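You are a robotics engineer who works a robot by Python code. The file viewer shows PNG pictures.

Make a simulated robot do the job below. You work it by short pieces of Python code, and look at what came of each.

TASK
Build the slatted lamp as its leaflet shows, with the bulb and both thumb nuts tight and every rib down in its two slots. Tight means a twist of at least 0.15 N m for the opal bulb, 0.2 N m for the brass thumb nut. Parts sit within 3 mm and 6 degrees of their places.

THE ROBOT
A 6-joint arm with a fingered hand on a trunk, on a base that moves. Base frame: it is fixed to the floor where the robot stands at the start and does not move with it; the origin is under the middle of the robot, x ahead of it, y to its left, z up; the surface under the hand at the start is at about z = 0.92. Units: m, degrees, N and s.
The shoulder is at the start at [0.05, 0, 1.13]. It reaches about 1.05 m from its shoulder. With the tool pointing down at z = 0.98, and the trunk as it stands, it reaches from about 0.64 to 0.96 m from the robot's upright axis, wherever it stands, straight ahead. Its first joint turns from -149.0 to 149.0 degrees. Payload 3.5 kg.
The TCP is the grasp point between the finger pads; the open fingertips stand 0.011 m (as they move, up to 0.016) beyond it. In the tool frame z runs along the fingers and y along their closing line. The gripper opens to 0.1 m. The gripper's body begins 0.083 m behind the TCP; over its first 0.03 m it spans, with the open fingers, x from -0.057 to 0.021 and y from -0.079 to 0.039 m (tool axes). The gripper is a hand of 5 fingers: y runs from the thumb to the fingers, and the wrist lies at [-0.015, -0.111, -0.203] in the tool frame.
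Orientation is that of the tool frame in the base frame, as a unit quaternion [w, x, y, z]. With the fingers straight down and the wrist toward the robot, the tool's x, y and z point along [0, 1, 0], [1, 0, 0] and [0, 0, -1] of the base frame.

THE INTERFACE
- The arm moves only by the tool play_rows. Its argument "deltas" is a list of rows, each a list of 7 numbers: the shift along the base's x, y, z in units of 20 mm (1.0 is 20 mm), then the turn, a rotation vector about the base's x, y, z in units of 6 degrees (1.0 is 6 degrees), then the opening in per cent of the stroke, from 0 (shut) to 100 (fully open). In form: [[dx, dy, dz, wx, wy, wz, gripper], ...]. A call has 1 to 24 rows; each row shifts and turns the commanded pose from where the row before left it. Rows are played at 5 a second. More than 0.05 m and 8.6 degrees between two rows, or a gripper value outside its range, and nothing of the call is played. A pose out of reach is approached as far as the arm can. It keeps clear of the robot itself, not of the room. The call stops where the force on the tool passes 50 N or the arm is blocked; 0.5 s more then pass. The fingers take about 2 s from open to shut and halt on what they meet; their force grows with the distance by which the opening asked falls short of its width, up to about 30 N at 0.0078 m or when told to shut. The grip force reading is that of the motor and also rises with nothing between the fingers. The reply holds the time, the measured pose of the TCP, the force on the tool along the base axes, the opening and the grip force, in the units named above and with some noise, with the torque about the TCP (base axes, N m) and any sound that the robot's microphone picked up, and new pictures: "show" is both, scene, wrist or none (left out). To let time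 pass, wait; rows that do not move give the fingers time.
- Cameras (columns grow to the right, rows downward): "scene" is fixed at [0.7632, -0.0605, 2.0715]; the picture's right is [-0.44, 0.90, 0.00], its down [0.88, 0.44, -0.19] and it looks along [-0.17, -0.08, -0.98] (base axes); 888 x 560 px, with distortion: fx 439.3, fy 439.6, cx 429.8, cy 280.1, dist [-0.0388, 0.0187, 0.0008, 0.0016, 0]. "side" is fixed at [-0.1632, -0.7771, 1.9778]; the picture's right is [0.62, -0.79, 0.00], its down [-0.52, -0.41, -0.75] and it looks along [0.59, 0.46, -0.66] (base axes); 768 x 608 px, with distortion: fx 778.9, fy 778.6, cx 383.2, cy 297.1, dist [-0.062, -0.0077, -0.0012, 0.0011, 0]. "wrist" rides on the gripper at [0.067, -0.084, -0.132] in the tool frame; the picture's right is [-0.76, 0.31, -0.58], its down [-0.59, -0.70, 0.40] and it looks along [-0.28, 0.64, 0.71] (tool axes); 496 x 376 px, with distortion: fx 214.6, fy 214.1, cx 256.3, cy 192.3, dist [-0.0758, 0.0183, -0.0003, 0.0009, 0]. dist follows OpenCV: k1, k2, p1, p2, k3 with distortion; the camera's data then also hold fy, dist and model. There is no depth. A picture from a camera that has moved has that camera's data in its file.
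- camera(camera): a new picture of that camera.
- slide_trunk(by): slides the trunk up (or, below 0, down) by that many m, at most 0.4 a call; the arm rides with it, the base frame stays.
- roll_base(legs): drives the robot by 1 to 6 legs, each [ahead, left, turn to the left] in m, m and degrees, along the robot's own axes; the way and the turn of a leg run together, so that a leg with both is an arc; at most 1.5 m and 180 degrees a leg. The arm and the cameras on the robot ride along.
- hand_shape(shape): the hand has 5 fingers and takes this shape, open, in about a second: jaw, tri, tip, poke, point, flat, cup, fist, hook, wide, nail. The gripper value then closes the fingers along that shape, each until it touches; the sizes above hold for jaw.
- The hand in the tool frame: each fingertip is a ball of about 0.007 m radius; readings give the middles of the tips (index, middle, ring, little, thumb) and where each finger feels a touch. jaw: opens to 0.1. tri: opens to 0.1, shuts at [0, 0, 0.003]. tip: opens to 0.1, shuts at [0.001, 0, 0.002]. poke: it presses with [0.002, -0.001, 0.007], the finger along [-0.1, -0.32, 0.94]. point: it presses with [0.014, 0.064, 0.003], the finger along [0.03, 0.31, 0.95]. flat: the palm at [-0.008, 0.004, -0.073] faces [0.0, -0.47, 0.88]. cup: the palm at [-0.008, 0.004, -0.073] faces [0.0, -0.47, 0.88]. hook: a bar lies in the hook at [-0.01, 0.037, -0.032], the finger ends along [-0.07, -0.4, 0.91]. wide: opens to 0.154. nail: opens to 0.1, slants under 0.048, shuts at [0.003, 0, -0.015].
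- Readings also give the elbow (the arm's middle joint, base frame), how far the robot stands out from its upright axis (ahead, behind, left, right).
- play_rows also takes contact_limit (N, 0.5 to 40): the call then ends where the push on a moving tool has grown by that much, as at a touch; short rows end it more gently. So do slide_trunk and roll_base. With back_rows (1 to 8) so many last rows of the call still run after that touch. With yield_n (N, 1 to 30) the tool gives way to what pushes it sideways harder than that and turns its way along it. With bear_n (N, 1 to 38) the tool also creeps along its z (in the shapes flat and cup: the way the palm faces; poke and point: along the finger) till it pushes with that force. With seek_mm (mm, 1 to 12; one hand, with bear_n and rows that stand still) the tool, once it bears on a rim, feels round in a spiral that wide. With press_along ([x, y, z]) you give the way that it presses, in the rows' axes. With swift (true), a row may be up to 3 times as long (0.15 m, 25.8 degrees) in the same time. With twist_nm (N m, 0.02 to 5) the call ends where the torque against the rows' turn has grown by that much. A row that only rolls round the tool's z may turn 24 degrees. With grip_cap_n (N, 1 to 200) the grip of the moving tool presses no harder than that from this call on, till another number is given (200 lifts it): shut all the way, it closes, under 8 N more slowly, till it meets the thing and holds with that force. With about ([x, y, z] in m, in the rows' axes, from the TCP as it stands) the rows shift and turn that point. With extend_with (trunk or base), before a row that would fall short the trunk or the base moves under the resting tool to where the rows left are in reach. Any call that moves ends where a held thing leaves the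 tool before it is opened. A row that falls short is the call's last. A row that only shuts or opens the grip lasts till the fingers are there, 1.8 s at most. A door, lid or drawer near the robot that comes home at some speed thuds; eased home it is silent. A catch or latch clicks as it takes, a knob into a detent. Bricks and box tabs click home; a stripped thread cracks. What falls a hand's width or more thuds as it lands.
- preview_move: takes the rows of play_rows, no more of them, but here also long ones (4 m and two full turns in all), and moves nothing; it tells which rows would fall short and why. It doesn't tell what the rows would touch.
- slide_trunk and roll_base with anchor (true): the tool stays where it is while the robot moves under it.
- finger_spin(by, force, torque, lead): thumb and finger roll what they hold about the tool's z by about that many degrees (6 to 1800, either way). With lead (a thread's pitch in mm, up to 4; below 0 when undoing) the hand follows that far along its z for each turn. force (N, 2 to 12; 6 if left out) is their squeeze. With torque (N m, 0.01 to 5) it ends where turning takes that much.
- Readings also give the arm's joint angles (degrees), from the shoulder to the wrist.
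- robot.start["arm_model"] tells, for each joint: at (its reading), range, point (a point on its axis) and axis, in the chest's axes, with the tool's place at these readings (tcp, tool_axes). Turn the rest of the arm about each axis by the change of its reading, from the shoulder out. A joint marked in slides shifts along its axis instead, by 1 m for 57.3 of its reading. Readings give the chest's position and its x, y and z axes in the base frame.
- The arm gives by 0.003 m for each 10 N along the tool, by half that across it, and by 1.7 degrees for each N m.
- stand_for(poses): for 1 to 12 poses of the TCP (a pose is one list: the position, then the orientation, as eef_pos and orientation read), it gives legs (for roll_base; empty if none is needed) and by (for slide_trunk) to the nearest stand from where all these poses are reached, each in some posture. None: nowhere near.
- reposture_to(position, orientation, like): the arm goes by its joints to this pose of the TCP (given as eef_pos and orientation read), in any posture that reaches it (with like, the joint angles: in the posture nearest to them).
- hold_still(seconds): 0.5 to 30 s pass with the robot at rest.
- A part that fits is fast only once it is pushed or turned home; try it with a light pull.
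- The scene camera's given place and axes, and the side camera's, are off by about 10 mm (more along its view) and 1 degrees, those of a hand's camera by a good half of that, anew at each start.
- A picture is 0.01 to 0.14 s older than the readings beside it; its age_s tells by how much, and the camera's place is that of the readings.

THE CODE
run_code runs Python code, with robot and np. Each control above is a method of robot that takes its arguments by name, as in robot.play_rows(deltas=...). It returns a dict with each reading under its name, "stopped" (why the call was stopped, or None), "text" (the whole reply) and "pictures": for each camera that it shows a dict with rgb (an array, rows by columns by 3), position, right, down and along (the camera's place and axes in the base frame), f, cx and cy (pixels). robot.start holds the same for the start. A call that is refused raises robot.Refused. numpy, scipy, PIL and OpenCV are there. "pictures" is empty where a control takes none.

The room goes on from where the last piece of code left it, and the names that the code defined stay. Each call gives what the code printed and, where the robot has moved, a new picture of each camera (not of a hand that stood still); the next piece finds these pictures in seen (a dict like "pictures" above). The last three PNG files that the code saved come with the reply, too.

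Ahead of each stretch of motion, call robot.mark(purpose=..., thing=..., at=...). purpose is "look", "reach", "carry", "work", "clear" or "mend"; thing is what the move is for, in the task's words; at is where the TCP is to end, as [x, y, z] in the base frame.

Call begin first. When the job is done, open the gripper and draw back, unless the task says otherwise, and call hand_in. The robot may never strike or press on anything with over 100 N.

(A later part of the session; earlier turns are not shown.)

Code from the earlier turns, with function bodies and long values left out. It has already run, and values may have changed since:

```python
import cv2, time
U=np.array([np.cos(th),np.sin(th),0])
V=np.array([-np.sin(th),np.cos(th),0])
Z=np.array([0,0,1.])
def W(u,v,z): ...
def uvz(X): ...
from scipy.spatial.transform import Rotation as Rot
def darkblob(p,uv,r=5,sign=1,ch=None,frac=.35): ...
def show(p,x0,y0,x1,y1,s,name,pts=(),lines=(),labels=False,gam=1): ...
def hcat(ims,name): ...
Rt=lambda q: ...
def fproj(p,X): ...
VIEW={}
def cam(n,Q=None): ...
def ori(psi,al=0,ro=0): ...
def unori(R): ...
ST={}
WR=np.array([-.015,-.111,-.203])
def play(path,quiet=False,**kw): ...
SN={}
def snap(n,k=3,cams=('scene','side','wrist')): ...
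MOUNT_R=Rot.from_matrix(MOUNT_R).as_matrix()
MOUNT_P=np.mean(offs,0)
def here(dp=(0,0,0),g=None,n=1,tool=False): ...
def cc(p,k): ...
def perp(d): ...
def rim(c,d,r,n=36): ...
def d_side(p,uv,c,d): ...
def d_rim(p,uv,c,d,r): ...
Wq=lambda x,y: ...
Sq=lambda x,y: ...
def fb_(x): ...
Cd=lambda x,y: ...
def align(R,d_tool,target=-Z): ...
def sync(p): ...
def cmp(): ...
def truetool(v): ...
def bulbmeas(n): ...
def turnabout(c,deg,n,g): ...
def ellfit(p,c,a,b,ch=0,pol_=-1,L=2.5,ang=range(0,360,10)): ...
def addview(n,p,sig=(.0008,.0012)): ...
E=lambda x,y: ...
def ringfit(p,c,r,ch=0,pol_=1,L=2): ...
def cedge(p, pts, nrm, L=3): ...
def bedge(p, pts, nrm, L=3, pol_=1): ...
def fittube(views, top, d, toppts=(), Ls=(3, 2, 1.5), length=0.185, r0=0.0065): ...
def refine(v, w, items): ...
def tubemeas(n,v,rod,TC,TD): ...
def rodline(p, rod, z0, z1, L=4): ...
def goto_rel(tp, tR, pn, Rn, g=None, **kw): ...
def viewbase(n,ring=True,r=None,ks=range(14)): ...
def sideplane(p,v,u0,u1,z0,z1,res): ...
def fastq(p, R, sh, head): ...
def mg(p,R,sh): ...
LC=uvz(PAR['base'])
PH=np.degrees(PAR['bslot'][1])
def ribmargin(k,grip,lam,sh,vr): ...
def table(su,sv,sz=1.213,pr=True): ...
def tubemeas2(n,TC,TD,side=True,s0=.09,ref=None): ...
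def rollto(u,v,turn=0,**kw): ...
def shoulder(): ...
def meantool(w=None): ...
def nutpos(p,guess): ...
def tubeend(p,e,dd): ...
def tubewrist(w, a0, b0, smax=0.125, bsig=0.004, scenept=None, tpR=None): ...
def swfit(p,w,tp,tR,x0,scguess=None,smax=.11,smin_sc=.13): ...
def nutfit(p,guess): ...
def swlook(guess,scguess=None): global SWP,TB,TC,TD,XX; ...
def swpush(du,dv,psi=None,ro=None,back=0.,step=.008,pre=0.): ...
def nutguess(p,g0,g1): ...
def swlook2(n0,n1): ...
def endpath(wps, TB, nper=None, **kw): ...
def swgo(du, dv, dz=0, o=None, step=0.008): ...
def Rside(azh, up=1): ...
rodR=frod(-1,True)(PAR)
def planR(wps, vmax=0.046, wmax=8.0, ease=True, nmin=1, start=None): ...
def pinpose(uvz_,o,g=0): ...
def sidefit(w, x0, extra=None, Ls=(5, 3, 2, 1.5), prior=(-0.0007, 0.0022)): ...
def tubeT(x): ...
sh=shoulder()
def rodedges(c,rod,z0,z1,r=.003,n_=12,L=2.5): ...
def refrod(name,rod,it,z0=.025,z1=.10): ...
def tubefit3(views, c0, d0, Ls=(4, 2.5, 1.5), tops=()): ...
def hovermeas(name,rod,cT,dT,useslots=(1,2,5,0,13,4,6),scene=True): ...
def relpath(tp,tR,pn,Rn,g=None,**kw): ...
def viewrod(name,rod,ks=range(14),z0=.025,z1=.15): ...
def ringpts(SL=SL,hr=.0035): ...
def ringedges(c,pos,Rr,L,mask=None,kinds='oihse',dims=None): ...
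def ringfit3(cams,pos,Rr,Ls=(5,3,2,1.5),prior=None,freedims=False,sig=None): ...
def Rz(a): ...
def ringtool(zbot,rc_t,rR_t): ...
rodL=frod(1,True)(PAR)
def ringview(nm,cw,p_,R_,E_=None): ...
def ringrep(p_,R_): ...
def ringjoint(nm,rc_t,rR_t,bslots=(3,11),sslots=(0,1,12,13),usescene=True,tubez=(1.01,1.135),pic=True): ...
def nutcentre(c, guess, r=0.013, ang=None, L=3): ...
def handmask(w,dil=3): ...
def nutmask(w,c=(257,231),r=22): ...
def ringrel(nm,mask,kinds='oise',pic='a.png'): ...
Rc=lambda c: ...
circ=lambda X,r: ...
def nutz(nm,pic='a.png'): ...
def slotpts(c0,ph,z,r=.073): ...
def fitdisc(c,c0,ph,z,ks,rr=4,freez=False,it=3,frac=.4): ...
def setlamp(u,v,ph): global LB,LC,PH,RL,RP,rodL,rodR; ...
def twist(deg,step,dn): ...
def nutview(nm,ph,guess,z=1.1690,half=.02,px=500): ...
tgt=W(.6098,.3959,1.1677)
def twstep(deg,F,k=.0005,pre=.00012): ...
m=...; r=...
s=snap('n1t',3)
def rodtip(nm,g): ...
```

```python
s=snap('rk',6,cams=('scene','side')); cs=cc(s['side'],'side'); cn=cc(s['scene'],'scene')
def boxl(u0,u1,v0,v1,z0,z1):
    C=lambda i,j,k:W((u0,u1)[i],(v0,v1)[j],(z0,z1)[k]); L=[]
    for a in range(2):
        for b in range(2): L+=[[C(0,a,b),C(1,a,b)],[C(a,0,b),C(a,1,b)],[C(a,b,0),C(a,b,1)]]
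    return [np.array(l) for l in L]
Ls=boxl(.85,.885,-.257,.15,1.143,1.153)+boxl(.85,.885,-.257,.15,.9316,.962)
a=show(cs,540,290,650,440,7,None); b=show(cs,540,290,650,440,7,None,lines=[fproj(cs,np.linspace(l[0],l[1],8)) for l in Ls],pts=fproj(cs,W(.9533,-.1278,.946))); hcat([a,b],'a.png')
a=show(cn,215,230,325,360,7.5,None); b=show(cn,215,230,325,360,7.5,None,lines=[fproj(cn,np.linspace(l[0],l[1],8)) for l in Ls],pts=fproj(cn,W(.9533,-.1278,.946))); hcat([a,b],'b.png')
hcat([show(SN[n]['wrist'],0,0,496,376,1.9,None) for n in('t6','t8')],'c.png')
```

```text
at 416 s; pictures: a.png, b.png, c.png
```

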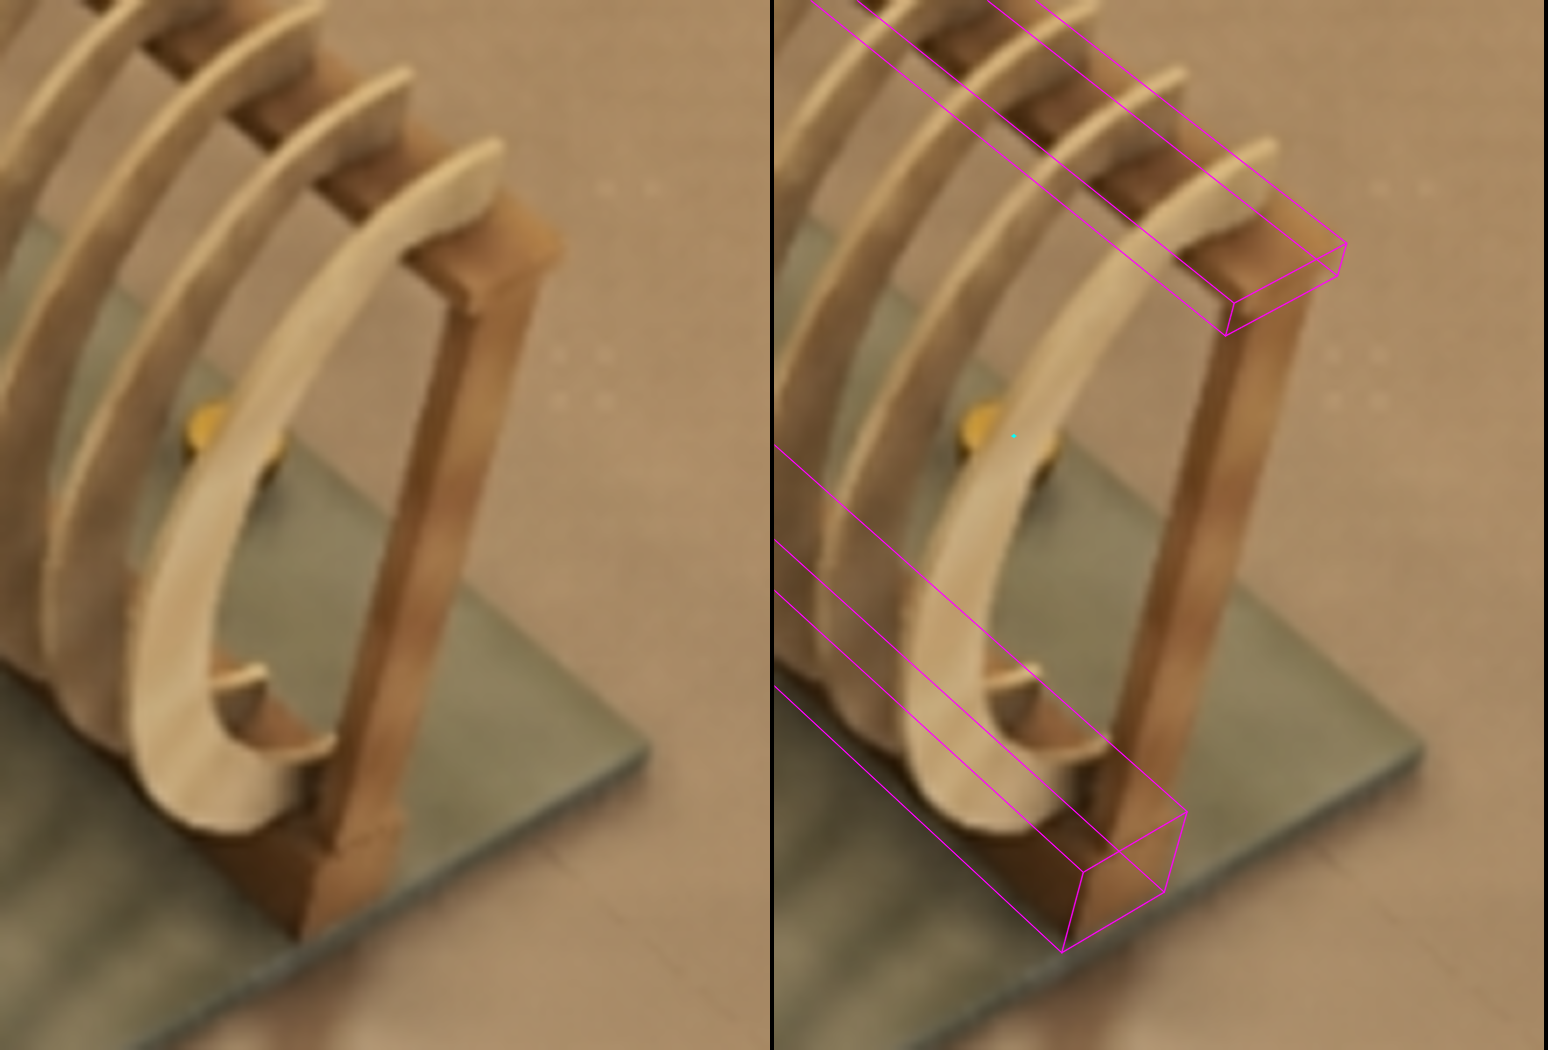

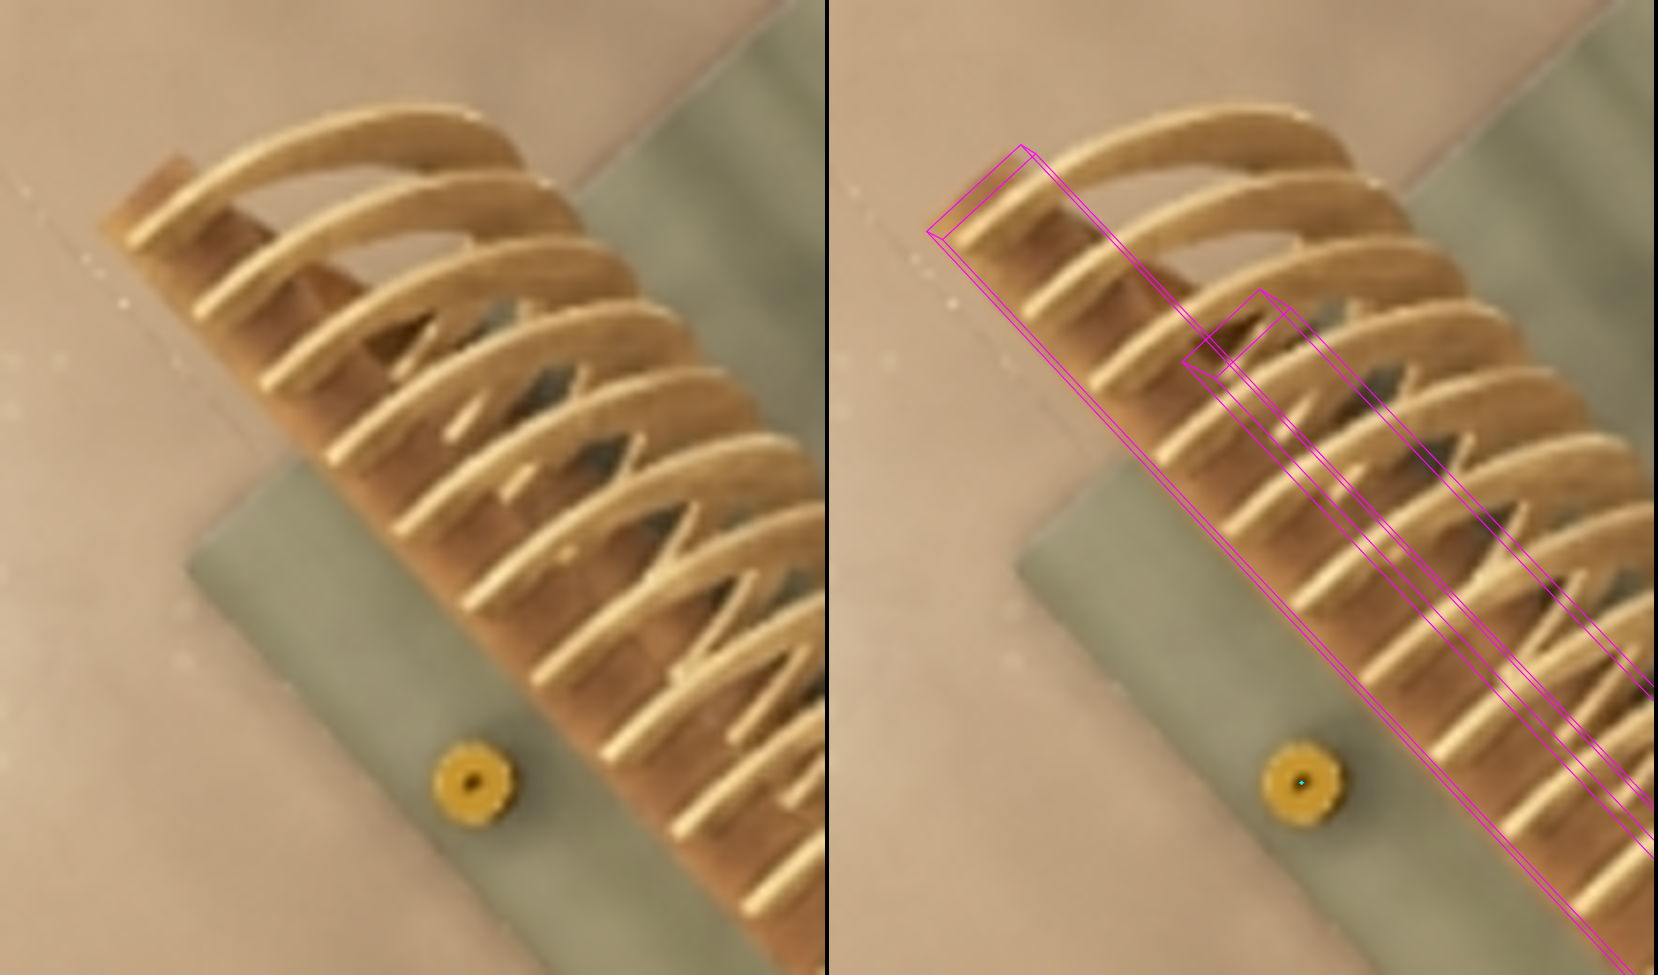

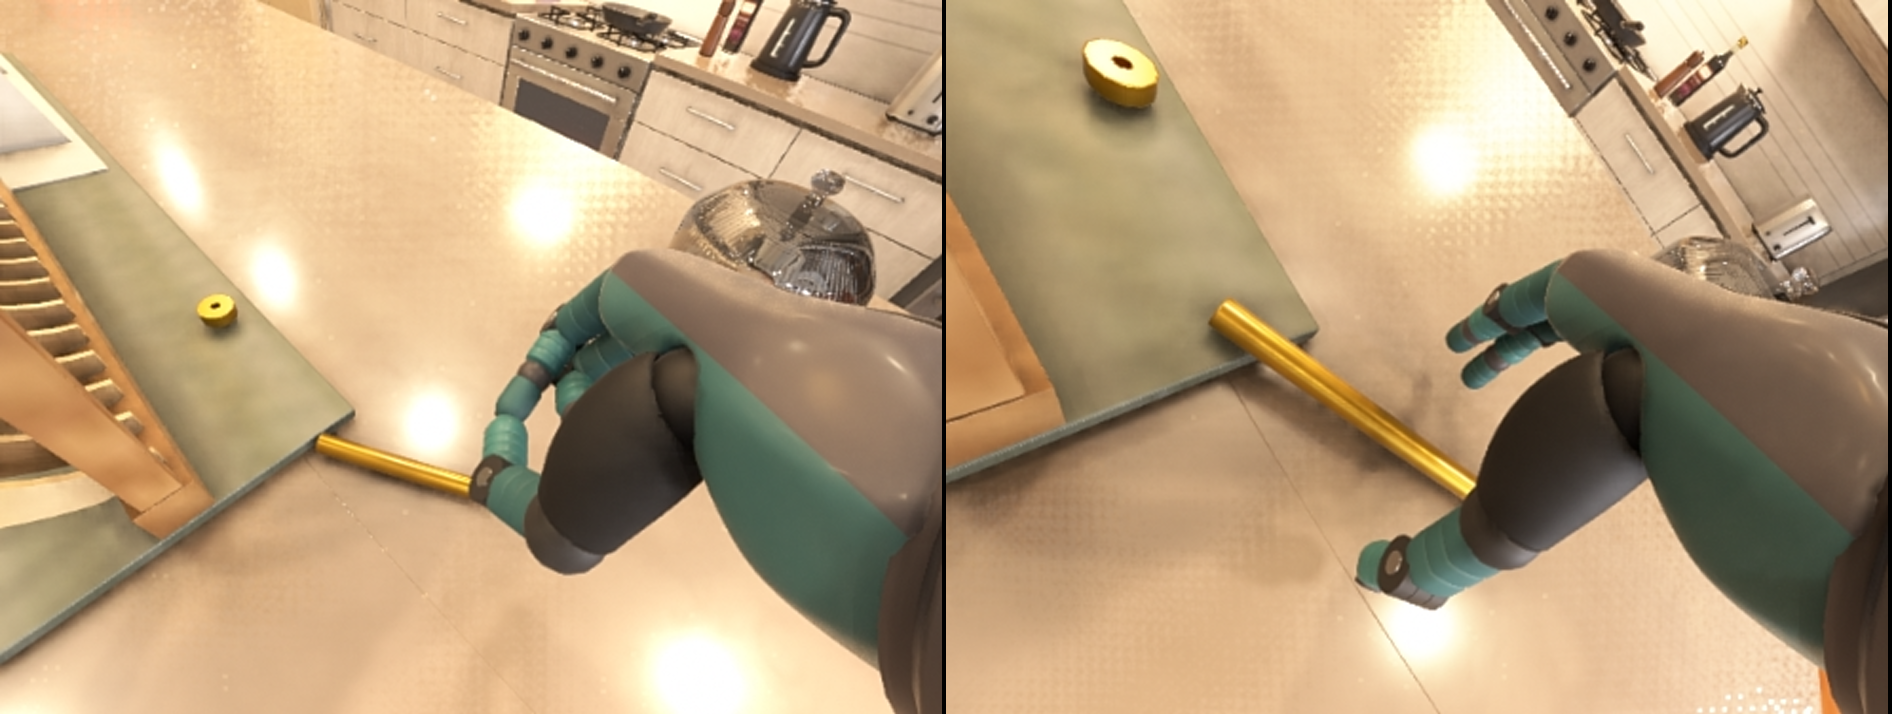

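```python
def sph(c,X,r):
    v=X-c['position']; v/=np.linalg.norm(v); a=np.cross(v,Z); a/=np.linalg.norm(a); b=np.cross(v,a); an=np.linspace(0,2*np.pi,25); return fproj(c,X+r*(np.outer(np.cos(an),a)+np.outer(np.sin(an),b)))
print(MOUNT_P,MOUNT_R,WR)
HS=[(MOUNT_P,.02),(WR,.045),(np.array([-.012,.026,-.032]),.009),(np.array([-.03,.024,-.036]),.009),(np.array([-.047,.018,-.046]),.009)]
def ov(nm,k,x0,y0,x1,y1,sc):
    r=SN[nm]['r']; p,R=np.array(r['eef_pos']),Rt(r['orientation']); c=cc(SN[nm][k],k)
    return show(c,x0,y0,x1,y1,sc,None,lines=[sph(c,p+R@a,b) for a,b in HS]+[sph(c,p+R@np.array(t),.007) for t in r['fingertips']])
hcat([ov('lm','scene',500,290,660,420,6),ov('n1t','scene',510,280,650,430,6)],'a.png')
hcat([ov('lm','side',175,65,325,205,6),ov('n1t','side',185,70,315,200,6.5)],'b.png')
hcat([ov('n1g','side',315,230,445,350,7),ov('cur','scene',380,260,490,370,7.5)],'c.png')
```

```text
[ 0.067  -0.0841 -0.1329] [[-0.757  -0.5884 -0.2841]
 [ 0.3063 -0.7036  0.6412]
 [-0.5772  0.3984  0.7128]] [-0.015 -0.111 -0.203]
at 416 s; pictures: a.png, b.png, c.png
```

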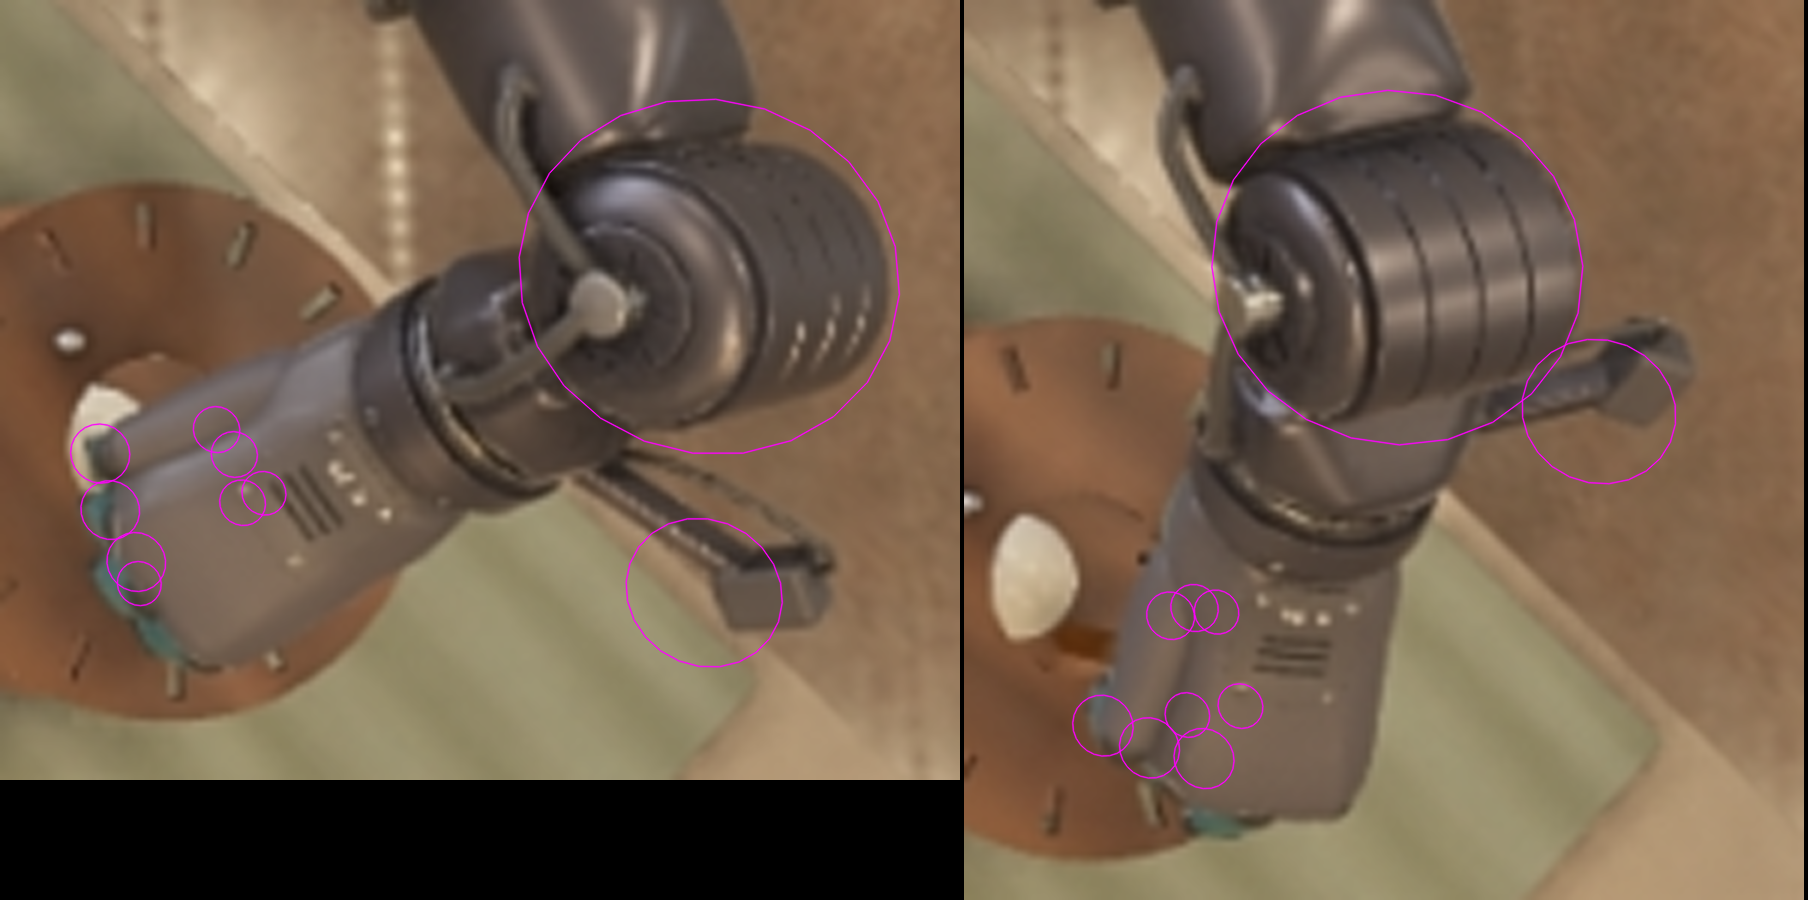

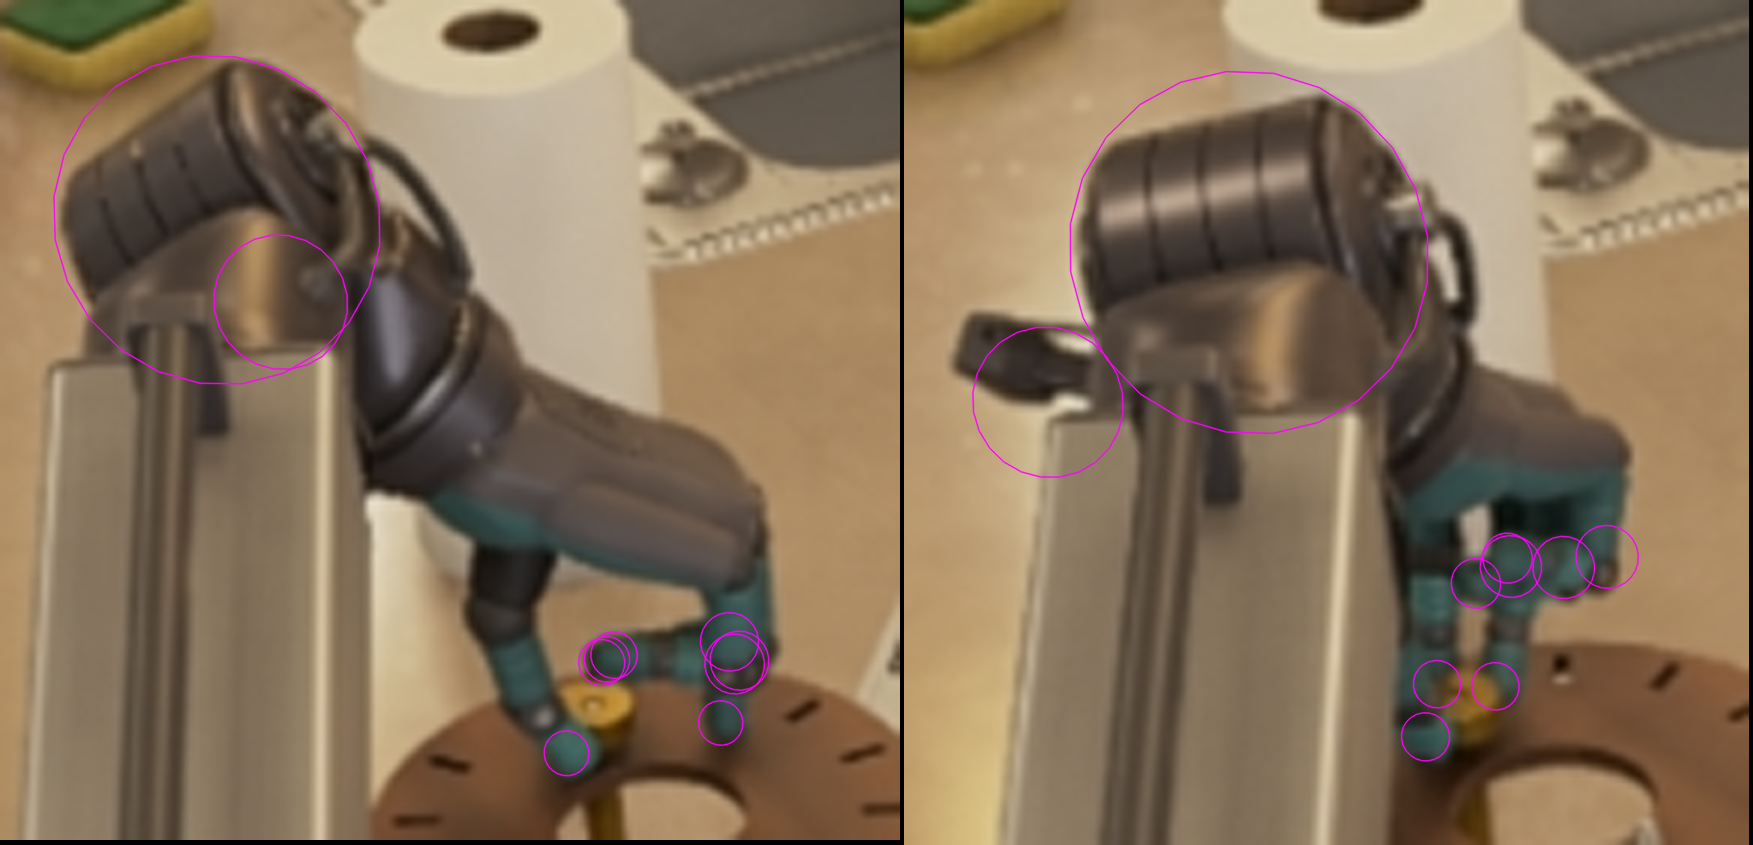

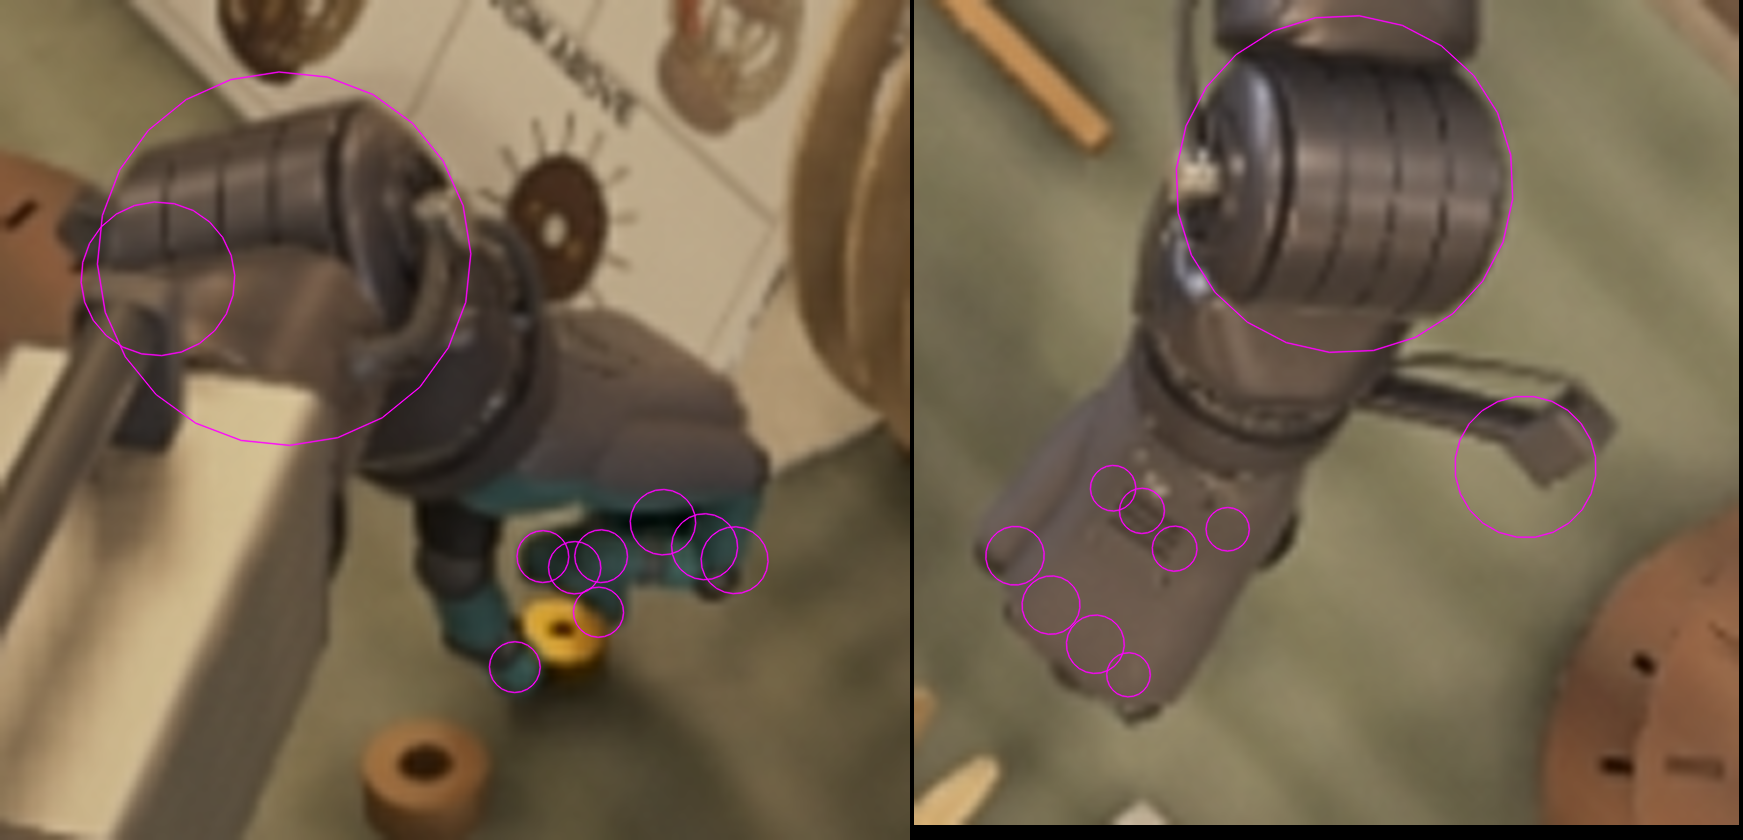

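```python
def uzview(c,v,u0=.77,u1=.90,z0=.925,z1=1.185,sc=4000,grid=True):
    uu=np.arange(u0,u1,1/sc); zz=np.arange(z1,z0,-1/sc); X=uu[None,:,None]*U+v*V+zz[:,None,None]*Z; q=fproj(c,X.reshape(-1,3)).reshape(len(zz),len(uu),2).astype(np.float32)
    im=cv2.remap(c['rgb'],q[...,0],q[...,1],cv2.INTER_CUBIC)
    if grid:
        for u in np.arange(np.ceil(u0*100)/100,u1,.01):
            for z in np.arange(np.ceil(z0*100)/100,z1,.01): cv2.circle(im,(int(round((u-u0)*sc)),int(round((z1-z)*sc))),1,(0,255,255) if round(z*100)%5 and round(u*100)%5 else (255,0,0),-1)
    return im
def wcam(nm): return cam(nm) if nm in VIEW else cc(SN[nm]['wrist'],'wrist')
for n in('rk0','sw0','t3'): print(n,list(SN[n].keys()),uvz(wcam(n)['position']))
hcat([uzview(cs,-.2394),uzview(wcam('rk0'),-.2394),uzview(wcam('t3'),-.2394)],'a.png')
hcat([show(SN[n]['wrist'],0,0,496,376,1.9,None) for n in('rk0','sw0')],'b.png'); show(SN['t3']['wrist'],0,0,496,376,2.4,'c.png');
```

```text
rk0 ['scene', 'side', 'wrist', 'r'] [ 0.6151 -0.4053  1.2878]
sw0 ['scene', 'side', 'wrist', 'r'] [0.8387 0.0728 1.2674]
t3 ['scene', 'side', 'wrist', 'r'] [ 0.856  -0.3457  1.2323]
at 416 s; pictures: a.png, b.png, c.png
```

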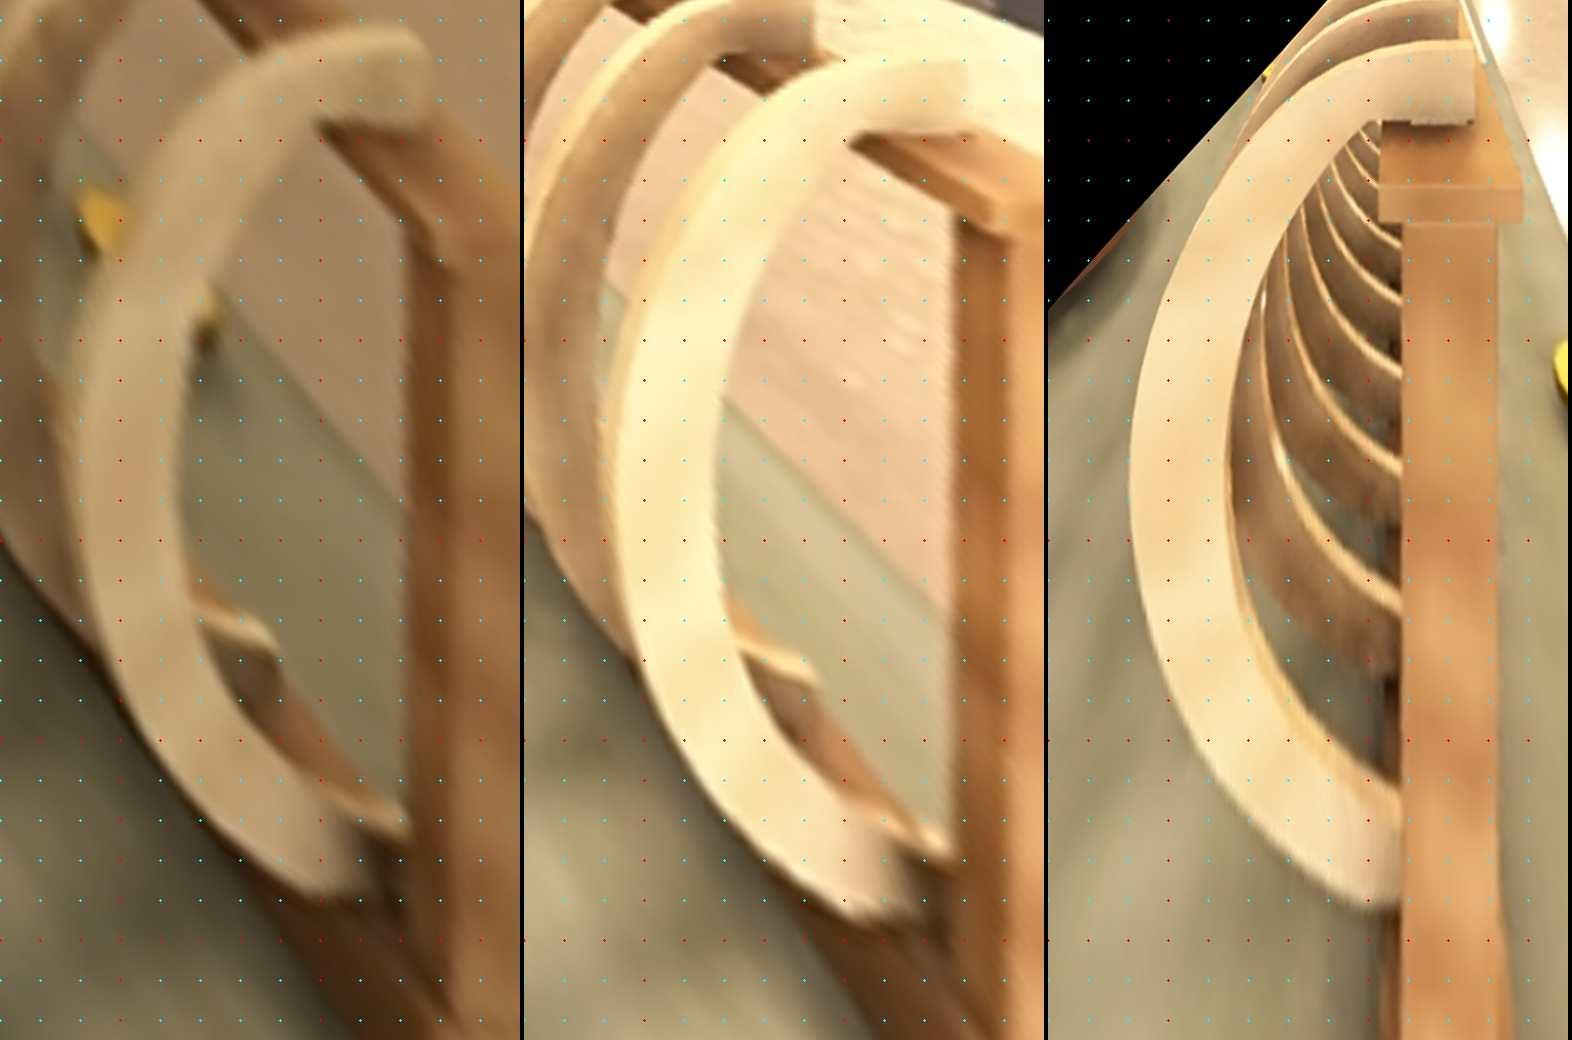

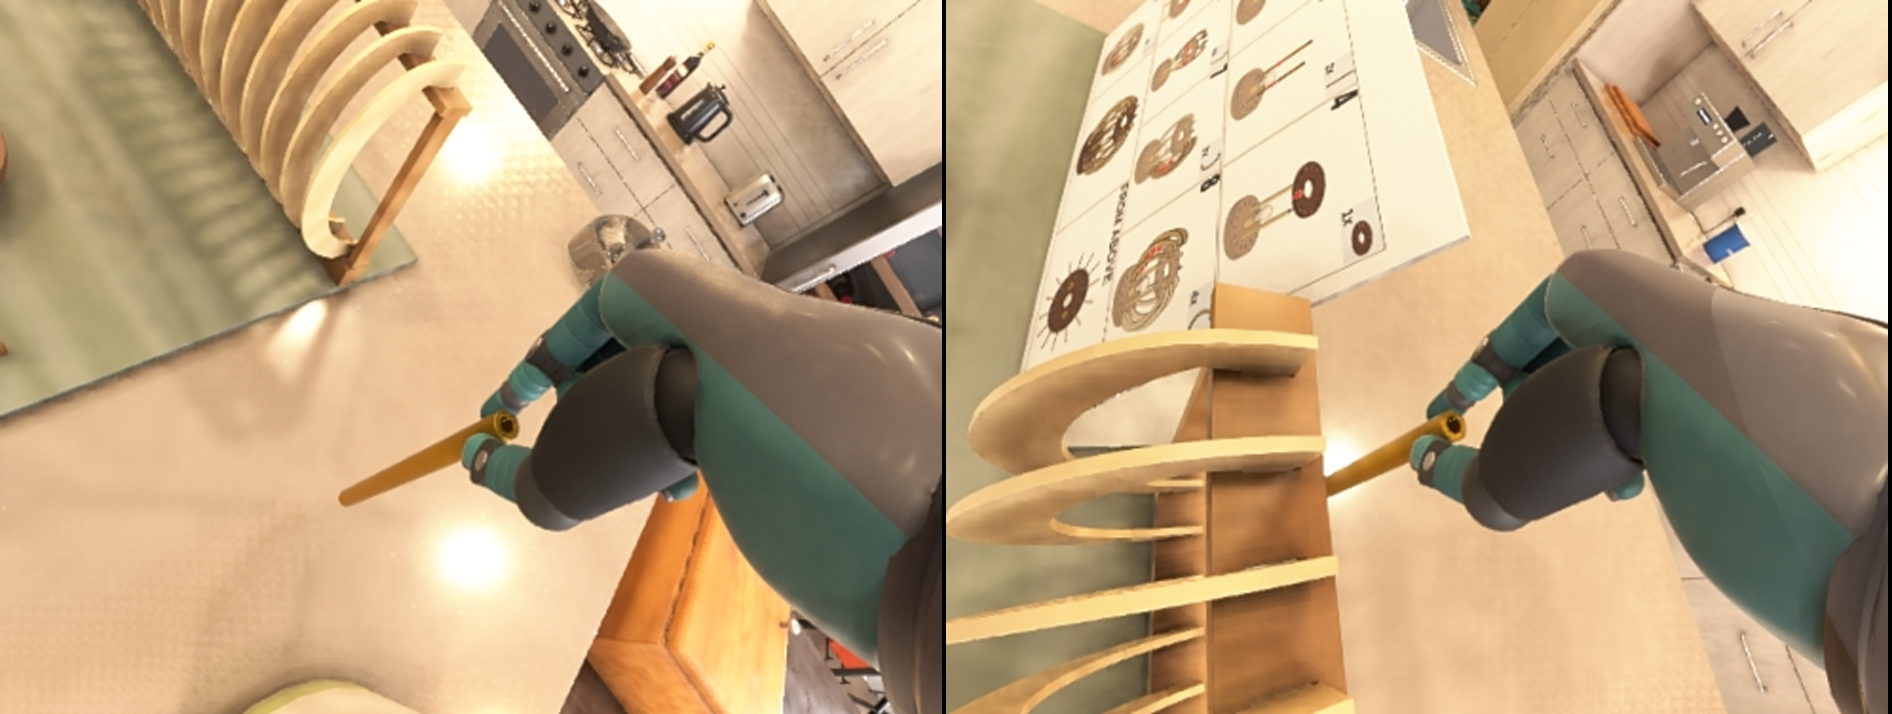

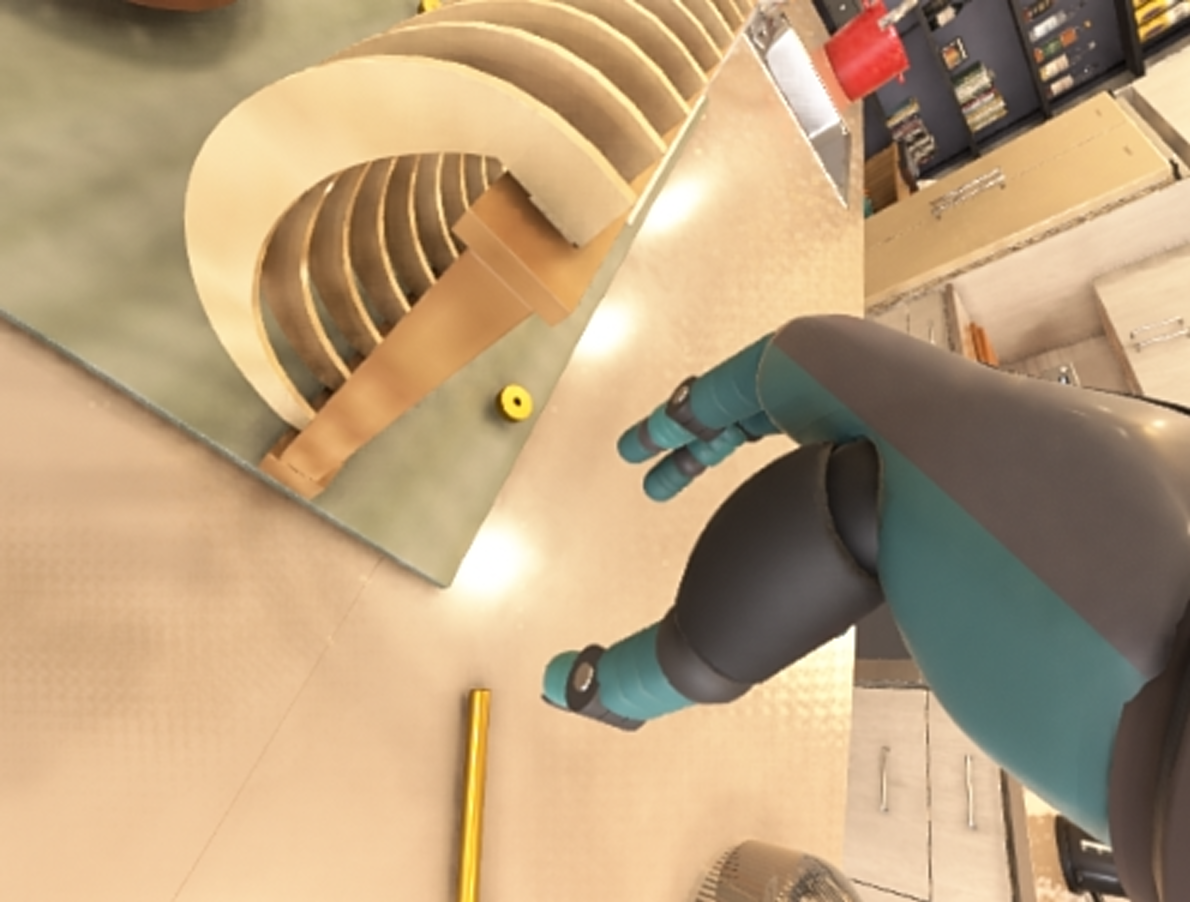

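```python
from scipy.spatial import cKDTree
from scipy.interpolate import PchipInterpolator
OUT=np.array([(.8765,1.175),(.858,1.174),(.848,1.172),(.838,1.166),(.828,1.158),(.818,1.1455),(.808,1.1305),(.80,1.1125),(.793,1.0875),(.7905,1.065),(.793,1.0375),(.80,1.01),(.81,.993),(.823,.977),(.8405,.965),(.858,.962),(.8765,.962)])-[.001,.0012]
INN=np.array([(.8765,1.155),(.85,1.155),(.838,1.143),(.826,1.122),(.818,1.095),(.8145,1.065),(.817,1.04),(.825,1.015),(.838,.998),(.855,.987),(.8765,.983)])-[.001,.0012]
def dens(P,h=.003):
    s_=np.r_[0,np.cumsum(np.linalg.norm(np.diff(P,axis=0),axis=1))]; t=np.linspace(0,s_[-1],int(s_[-1]/h)+2); return np.stack([np.interp(t,s_,P[:,i]) for i in range(P.shape[1])],1)
from matplotlib.path import Path as MP
_g=np.array([(u,z) for u in np.arange(.78,.88,.004) for z in np.arange(.95,1.18,.004)]); _poly=np.vstack([OUT,INN[::-1]])
RIB2=np.vstack([dens(np.vstack([_poly,_poly[:1]])),_g[MP(_poly).contains_points(_g)]])
def boxpts(u0,u1,v0,v1,z0,z1,h=.004):
    g=[np.linspace(a,b,max(2,int((b-a)/h)+1)) for a,b in((u0,u1),(v0,v1),(z0,z1))]; P=np.stack(np.meshgrid(*g,indexing='ij'),-1); m=np.ones(P.shape[:3],bool); m[1:-1,1:-1,1:-1]=False; return P[m]
def cylpts(u,v,r,z0,z1,h=.005):
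    an=np.linspace(0,2*np.pi,int(2*np.pi*r/h)+6); P=[np.c_[u+r*np.cos(an),v+r*np.sin(an),0*an+z] for z in np.linspace(z0,z1,int((z1-z0)/h)+2)]
    for rr in np.arange(0,r,h): a2=np.linspace(0,2*np.pi,int(2*np.pi*rr/h)+3); P.append(np.c_[u+rr*np.cos(a2),v+rr*np.sin(a2),0*a2+z1])
    return np.vstack(P)
RV=-.2374+np.arange(14)*(.1275+.2374)/13; INRACK=list(range(14)); INLAMP=[]
def world():
    O={'rackframe':np.vstack([boxpts(.852,.884,-.258,.15,1.144,1.154),boxpts(.852,.884,-.258,.15,.9316,.962),boxpts(.856,.880,-.258,-.246,.96,1.145),boxpts(.856,.880,.138,.15,.96,1.145)])}
    if INRACK: O['ribs']=np.vstack([np.c_[RIB2[:,0],np.full(len(RIB2),RV[i]+s_),RIB2[:,1]] for i in INRACK for s_ in(-.002,.002)])
    O['jar']=cylpts(.58,-.586,.078,.92,1.152,.008)
    O['lamp']=np.vstack([cylpts(LC[0],LC[1],.0875,1.1467,1.1547,.004),cylpts(LC[0],LC[1],.095,.9316,.9615,.004)]+[cylpts(*uvz(r_)[:2],.006,.96,1.147) for r_ in(rodL,rodR)])
    O['nuts']=np.vstack([cylpts(*uvz(r_)[:2],.013,1.155,1.1695,.003) for r_ in(rodL,rodR)])
    t=np.linspace(0,1,50); O['leaflet']=np.array([(.776+.151*a,v,.934+.258*a) for a in t for v in np.arange(.165,.585,.006)])
    if INLAMP:
        L=[]
        for k in INLAMP:
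            a=np.radians(PH+k*360/14); r_=.9415-RIB2[:,0]
            for s_ in(-.002,.002): L.append(np.c_[LC[0]+r_*np.cos(a)-s_*np.sin(a),LC[1]+r_*np.sin(a)+s_*np.cos(a),RIB2[:,1]+.001])
        O['lampribs']=np.vstack(L)
    return {k:cKDTree(v) for k,v in O.items()}
def seg(a,b,r0,r1=None,n=5): return [(np.array(a)+(np.array(b)-np.array(a))*t,r0+((r1 or r0)-r0)*t) for t in np.linspace(0,1,n)]
CAMC=np.array([.0715,-.0943,-.1444])
def handsph(g):
    h=g*.0005+.007; S={}
    S['index']=seg((0,h,.003),(.003,h*.6+.024,-.035),.007,.009)+seg((.003,h*.6+.024,-.035),(.006,.026,-.078),.009,.012)
    S['thumb']=seg((0,-h,.003),(0,-h*.6-.026,-.03),.007,.010)+seg((0,-h*.6-.026,-.03),(.003,-.05,-.095),.011,.019)
    S['curled']=sum([seg(t,k,.007,.009,4)+seg(k,m,.009,.011,4) for t,k,m in(((-.0086,-.012,-.033),(-.012,.026,-.032),(-.012,.028,-.078)),((-.023,-.016,-.041),(-.03,.024,-.035),(-.03,.026,-.08)),((-.034,-.016,-.05),(-.046,.018,-.043),(-.046,.018,-.083)))],[])
    S['palm']=sum([seg((x,.018,-.088),(x*.6-.006,-.05,-.135),.019,.022) for x in(.003,-.018,-.039)],[])+seg((-.015,-.055,-.135),WR,.034,.036)+[(WR,.046)]
    S['cam']=[(CAMC,.017)]+seg(CAMC,(.02,-.075,-.15),.006)
    return S
def clear(p,R,g,sh,OB,skip=()):
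    res=[]; S=handsph(g); wp=p+R@WR; d=(sh-wp)/np.linalg.norm(sh-wp)
    Bs={k:(np.array([p+R@a for a,_ in v]),np.array([b for _,b in v])) for k,v in S.items()}
    t=np.arange(.03,.6,.015); Bs['arm']=(wp+t[:,None]*d,np.where(t<.09,.037,.048))
    for k,(X,r_) in Bs.items():
        Xu=X@np.array([U,V,Z]).T
        for o,T in OB.items():
            if (k,o) in skip: continue
            res.append((float((T.query(Xu)[0]-r_).min()),k,o))
        fl=np.where((Xu[:,0]<.977+r_*.5)&(Xu[:,1]>-.257-r_*.5),.9316,.921); res.append((float((Xu[:,2]-r_-fl).min()),k,'table'))
    return sorted(res)
def pathclear(path,sh=None,OB=None,skip=(),top=2):
    sh=shoulder() if sh is None else sh; OB=OB or world()
    for p,R,g in path:
        c_=clear(p,R,g,sh,OB,skip); print(uvz(p).round(3),np.round(unori(R)),'L %.3f'%np.linalg.norm(p+R@WR-sh),'m %.0f'%mg(p,R,sh),[(round(a*1e3),k,o) for a,k,o in c_[:top]])
OB=world(); sh=shoulder(); print(uvz(sh)); sh2=sh-Z*.08
for ps,ro in((39,45),(41,45),(37,48),(40,48)):
    R=ori(ps,0,ro); tc=W(.9533,-.1278,.942)-R@np.array([.0005,-.001,.003]); print('--',ps,ro,uvz(tc),fastq(tc,R,sh2,0).round(0))
    pathclear([(tc+W(0,dv,dz),R,46) for dv,dz in((0,0),(-.015,.008),(-.03,.012),(-.05,.012))],sh2,OB,top=5)
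```

```text
Traceback (most recent call last):
  File "code195", line 7, in <module>
    from matplotlib.path import Path as MP
ModuleNotFoundError: No module named 'matplotlib'
at 416 s; pictures: none, as the robot has not moved
```

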